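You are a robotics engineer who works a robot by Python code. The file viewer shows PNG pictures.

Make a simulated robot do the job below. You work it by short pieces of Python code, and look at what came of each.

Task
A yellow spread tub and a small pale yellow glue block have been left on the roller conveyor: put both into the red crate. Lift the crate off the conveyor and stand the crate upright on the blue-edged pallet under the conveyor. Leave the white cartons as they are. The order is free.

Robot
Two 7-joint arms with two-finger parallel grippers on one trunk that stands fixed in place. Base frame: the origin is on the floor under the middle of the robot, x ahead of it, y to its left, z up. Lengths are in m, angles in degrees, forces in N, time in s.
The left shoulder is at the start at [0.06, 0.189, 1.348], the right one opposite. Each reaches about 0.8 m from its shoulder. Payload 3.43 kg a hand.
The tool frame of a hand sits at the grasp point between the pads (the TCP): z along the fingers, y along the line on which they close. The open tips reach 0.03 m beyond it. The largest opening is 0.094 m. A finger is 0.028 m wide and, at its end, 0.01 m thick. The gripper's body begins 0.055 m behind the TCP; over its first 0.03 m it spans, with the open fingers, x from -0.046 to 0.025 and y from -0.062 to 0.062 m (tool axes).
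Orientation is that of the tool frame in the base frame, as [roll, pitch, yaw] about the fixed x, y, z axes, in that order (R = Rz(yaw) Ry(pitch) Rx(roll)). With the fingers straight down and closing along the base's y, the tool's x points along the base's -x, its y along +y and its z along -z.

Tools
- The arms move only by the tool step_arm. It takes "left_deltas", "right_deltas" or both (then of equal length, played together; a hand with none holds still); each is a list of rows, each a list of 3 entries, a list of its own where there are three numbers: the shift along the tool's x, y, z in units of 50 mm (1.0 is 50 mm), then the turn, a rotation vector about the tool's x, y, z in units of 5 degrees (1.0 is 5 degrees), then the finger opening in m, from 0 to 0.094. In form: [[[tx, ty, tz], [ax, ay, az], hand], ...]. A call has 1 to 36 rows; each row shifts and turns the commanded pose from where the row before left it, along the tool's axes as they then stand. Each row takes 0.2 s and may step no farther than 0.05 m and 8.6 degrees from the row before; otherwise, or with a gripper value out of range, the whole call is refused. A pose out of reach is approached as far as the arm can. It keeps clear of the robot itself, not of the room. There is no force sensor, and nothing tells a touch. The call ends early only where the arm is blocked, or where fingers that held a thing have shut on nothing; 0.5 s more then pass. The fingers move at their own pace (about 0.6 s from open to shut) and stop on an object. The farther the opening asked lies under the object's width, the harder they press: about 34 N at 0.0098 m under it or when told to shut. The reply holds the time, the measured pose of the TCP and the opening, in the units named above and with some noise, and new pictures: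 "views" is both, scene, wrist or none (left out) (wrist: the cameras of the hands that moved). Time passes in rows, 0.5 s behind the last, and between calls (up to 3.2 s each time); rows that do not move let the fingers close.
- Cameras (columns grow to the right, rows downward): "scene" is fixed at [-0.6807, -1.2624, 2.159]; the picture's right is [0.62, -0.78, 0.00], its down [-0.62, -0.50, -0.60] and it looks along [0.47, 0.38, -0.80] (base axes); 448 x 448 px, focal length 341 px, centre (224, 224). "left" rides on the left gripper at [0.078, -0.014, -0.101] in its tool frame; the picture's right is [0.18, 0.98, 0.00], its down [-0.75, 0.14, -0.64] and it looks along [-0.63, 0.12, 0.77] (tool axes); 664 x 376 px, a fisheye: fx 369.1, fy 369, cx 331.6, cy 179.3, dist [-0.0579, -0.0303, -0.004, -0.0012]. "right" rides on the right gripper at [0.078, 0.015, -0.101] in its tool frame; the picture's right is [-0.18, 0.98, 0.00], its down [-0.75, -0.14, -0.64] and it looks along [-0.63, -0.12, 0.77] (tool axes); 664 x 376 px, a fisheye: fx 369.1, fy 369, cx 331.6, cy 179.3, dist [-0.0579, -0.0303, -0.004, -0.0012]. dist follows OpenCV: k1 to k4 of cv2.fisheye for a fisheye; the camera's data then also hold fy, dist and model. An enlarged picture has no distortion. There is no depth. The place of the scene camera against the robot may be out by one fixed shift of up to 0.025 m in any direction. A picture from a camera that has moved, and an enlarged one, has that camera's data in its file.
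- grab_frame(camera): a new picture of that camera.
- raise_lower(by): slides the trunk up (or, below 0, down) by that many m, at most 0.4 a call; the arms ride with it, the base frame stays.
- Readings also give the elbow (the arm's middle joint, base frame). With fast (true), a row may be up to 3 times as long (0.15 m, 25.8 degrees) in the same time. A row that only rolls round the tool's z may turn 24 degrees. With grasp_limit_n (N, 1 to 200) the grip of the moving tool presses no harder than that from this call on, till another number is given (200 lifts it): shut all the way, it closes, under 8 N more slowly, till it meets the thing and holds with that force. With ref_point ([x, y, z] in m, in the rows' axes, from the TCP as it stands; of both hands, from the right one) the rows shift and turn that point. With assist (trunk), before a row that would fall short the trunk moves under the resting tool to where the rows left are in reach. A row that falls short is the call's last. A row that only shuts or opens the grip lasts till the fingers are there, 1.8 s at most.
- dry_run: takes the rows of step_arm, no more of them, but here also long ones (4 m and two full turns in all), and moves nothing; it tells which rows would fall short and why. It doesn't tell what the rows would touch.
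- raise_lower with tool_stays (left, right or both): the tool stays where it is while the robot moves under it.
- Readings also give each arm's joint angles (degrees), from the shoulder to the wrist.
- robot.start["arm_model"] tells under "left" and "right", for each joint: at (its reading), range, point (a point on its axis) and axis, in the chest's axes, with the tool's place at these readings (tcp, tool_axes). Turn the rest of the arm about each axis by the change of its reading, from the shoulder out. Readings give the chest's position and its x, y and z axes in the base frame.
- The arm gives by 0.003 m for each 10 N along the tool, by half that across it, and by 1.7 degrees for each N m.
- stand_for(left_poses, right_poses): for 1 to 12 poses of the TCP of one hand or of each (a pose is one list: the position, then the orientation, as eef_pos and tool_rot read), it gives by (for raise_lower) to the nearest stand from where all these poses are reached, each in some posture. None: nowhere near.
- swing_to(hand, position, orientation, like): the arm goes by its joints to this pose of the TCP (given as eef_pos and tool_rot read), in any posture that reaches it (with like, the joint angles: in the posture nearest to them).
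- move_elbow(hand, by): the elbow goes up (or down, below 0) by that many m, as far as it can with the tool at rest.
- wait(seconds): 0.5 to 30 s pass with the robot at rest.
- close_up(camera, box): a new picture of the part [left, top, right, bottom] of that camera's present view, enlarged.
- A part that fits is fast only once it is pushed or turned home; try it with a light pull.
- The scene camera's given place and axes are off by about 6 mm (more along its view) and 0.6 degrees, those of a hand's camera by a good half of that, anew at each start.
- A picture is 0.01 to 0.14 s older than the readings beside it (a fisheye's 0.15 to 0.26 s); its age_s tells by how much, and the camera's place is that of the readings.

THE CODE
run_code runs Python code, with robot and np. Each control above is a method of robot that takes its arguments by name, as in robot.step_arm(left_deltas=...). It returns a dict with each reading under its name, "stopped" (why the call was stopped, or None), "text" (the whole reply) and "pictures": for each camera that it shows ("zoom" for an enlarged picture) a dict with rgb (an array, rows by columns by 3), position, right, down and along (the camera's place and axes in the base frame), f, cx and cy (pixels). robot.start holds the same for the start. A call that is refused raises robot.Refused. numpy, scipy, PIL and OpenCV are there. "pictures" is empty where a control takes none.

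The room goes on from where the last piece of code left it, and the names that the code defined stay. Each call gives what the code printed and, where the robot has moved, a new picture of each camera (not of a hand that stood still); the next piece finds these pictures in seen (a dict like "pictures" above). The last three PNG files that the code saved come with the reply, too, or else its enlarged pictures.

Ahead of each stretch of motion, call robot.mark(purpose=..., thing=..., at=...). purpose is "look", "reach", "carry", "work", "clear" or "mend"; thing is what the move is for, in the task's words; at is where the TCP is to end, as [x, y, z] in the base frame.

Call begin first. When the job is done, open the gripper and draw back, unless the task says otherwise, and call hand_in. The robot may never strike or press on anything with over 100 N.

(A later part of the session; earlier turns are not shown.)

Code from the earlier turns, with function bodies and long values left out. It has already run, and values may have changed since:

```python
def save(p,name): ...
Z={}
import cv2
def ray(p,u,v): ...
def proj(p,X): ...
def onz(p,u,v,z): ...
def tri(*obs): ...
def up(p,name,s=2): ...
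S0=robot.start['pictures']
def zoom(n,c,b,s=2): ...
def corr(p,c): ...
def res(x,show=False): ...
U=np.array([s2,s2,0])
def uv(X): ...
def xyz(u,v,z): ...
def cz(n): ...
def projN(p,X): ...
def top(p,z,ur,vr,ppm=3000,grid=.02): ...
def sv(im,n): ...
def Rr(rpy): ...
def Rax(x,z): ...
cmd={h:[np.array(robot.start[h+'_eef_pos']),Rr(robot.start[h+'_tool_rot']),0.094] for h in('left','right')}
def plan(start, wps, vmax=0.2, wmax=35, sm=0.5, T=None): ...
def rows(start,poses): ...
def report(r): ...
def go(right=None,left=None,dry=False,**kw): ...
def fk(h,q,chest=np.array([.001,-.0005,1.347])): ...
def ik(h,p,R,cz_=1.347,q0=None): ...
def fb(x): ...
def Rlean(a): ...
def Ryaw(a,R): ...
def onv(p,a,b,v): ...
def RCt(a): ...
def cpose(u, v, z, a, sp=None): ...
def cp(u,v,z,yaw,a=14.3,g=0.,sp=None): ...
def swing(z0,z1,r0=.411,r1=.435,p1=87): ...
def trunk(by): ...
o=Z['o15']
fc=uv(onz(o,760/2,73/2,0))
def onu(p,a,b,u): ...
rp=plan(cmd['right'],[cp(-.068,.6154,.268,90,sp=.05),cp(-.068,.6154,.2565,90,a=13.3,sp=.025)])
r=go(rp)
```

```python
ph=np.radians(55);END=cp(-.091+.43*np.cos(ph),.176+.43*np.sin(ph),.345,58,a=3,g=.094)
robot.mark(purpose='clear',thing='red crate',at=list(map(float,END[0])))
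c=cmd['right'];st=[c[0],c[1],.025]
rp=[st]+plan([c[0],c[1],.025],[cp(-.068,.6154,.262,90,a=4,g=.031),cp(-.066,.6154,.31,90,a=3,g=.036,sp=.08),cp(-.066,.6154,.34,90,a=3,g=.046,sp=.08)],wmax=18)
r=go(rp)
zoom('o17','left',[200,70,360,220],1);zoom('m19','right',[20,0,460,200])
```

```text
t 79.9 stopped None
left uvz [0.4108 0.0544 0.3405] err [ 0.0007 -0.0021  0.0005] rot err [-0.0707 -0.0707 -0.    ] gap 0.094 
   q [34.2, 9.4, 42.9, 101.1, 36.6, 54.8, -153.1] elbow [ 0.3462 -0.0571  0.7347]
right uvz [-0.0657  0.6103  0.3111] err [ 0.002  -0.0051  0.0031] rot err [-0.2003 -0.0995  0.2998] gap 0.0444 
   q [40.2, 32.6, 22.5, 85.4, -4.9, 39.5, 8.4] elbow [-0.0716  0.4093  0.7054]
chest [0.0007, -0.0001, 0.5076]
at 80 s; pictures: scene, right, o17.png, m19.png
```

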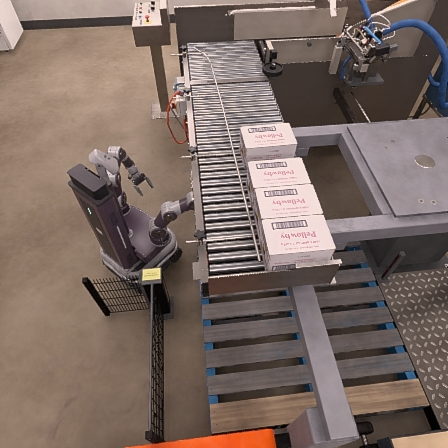

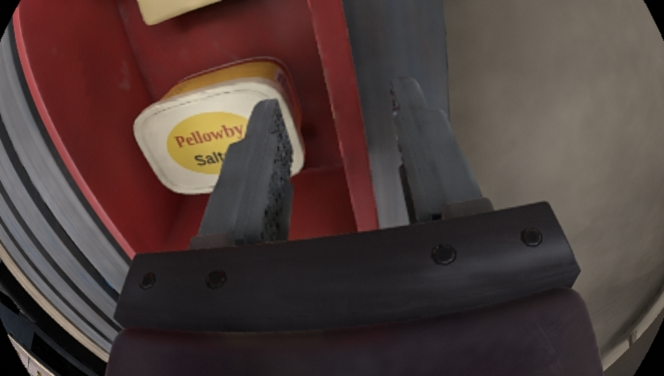

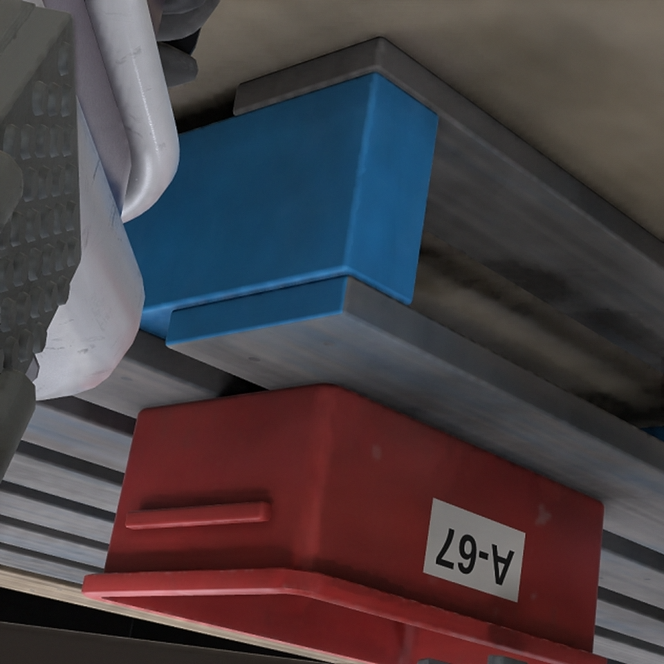

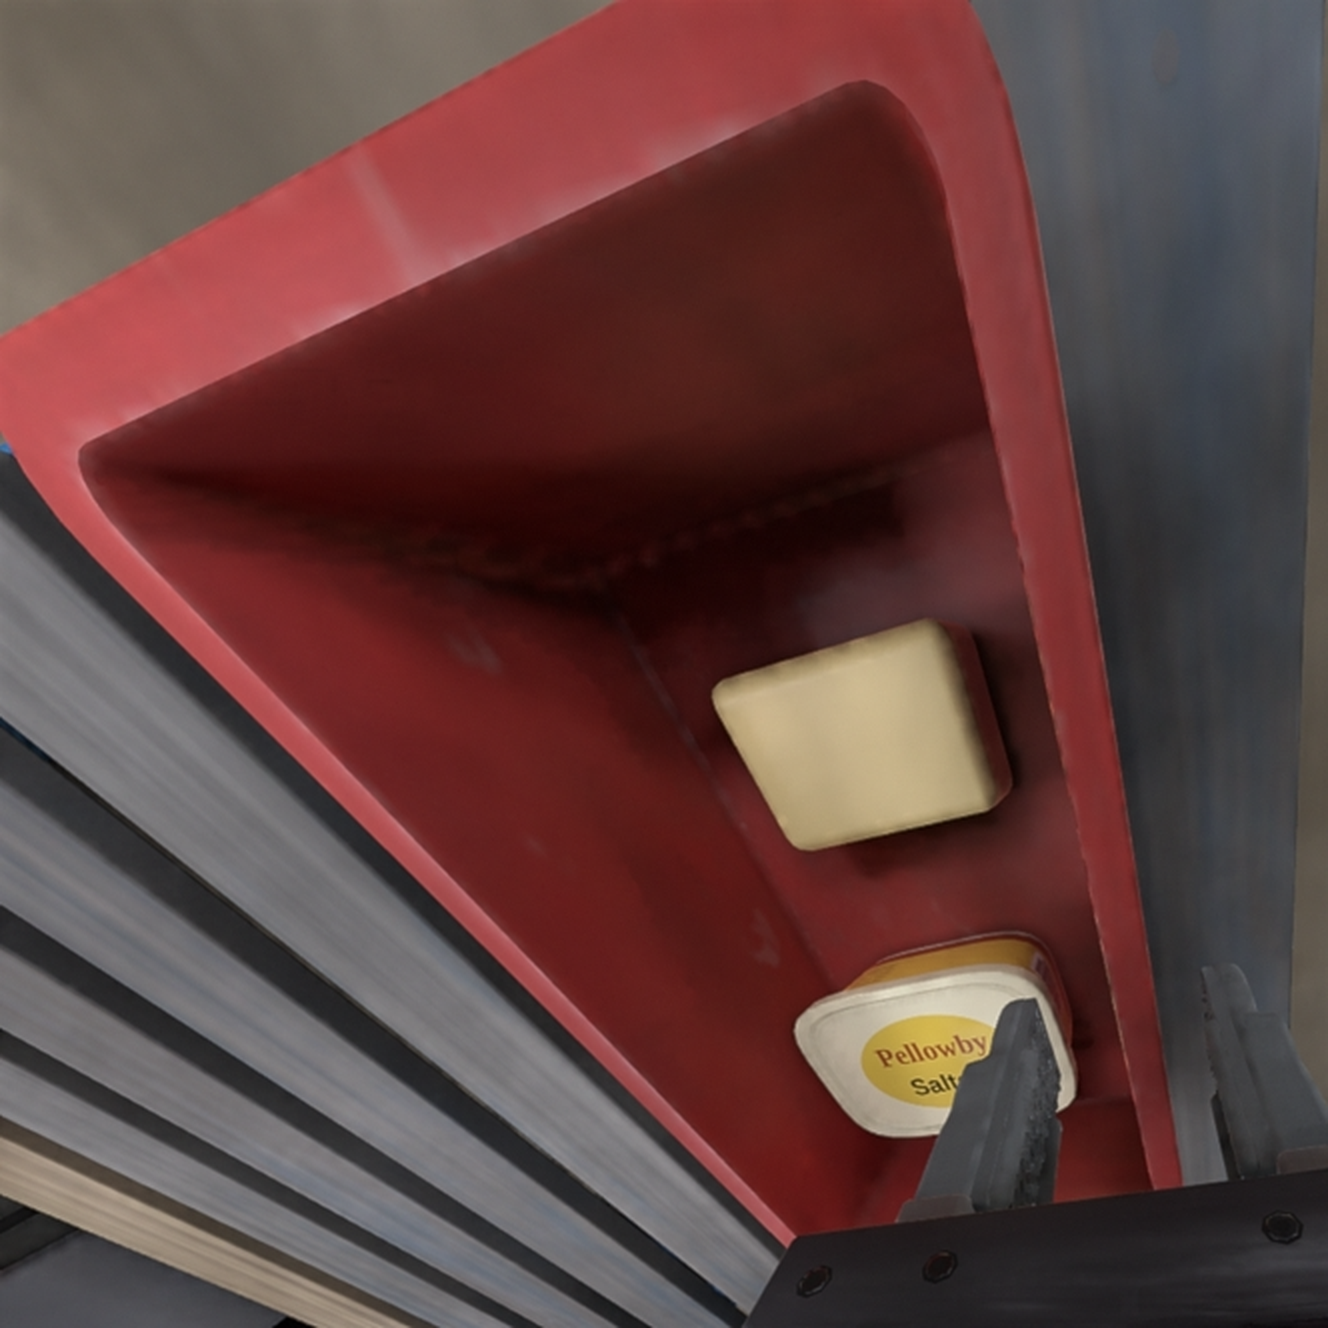

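```python
ph=np.radians(71)
rp=plan(cmd['right'],[cp(-.091+.435*np.cos(ph),.176+.435*np.sin(ph),.343,74,a=3,g=.07),END],vmax=.18)
r=go(rp)
zoom('o18','left',[200,70,360,220],1)
s1=robot.grab_frame(camera='scene')['pictures']['scene']['rgb']
a=S0['scene']['rgb'][90:300,160:350];b=s1[90:300,160:350]
sv(cv2.resize(np.hstack([a,b,cv2.absdiff(a,b)]),None,fx=2.4,fy=2.4,interpolation=cv2.INTER_CUBIC),'cmp')
```

```text
t 82.4 stopped None
left uvz [0.411  0.0543 0.3404] err [ 0.0008 -0.0023  0.0004] rot err [-0.0707 -0.0707 -0.    ] gap 0.094 
   q [34.2, 9.4, 42.9, 101.1, 36.6, 54.8, -153.1] elbow [ 0.3462 -0.0571  0.7347]
right uvz [0.1561 0.5227 0.3162] err [ 0.0019 -0.0064  0.0032] rot err [-0.2661 -0.4233  0.3   ] gap 0.0924 
   q [7.8, 30.6, 23.3, 87.0, -5.3, 39.5, 9.1] elbow [0.0458 0.3555 0.7085]
chest [0.0009, 0.0011, 0.5081]
at 82 s; pictures: scene, right, o18.png, cmp.png
```

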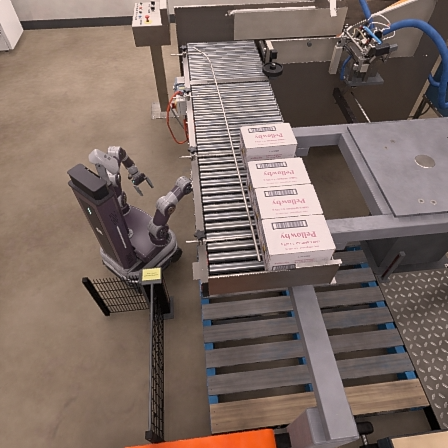

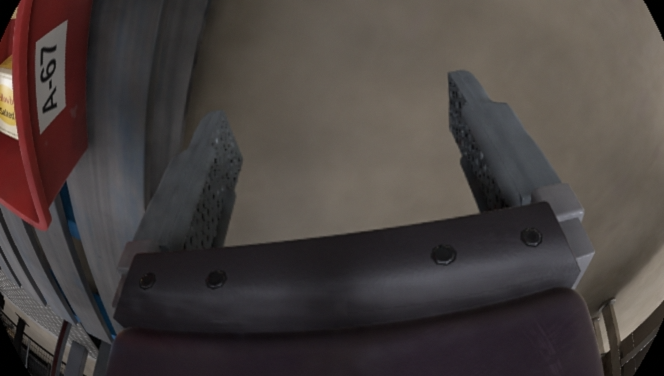

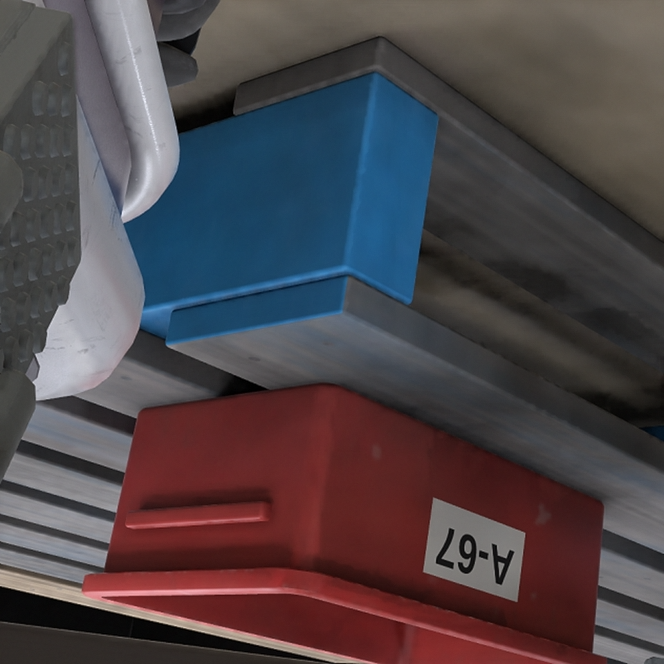

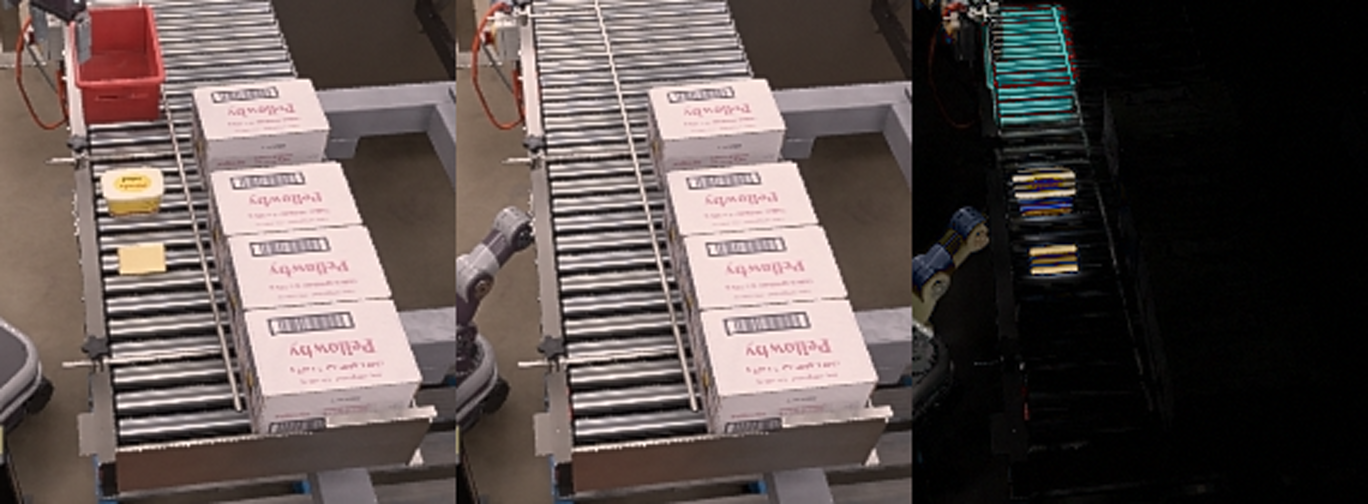

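Request:
hand_in()

```text
Handed in.
```

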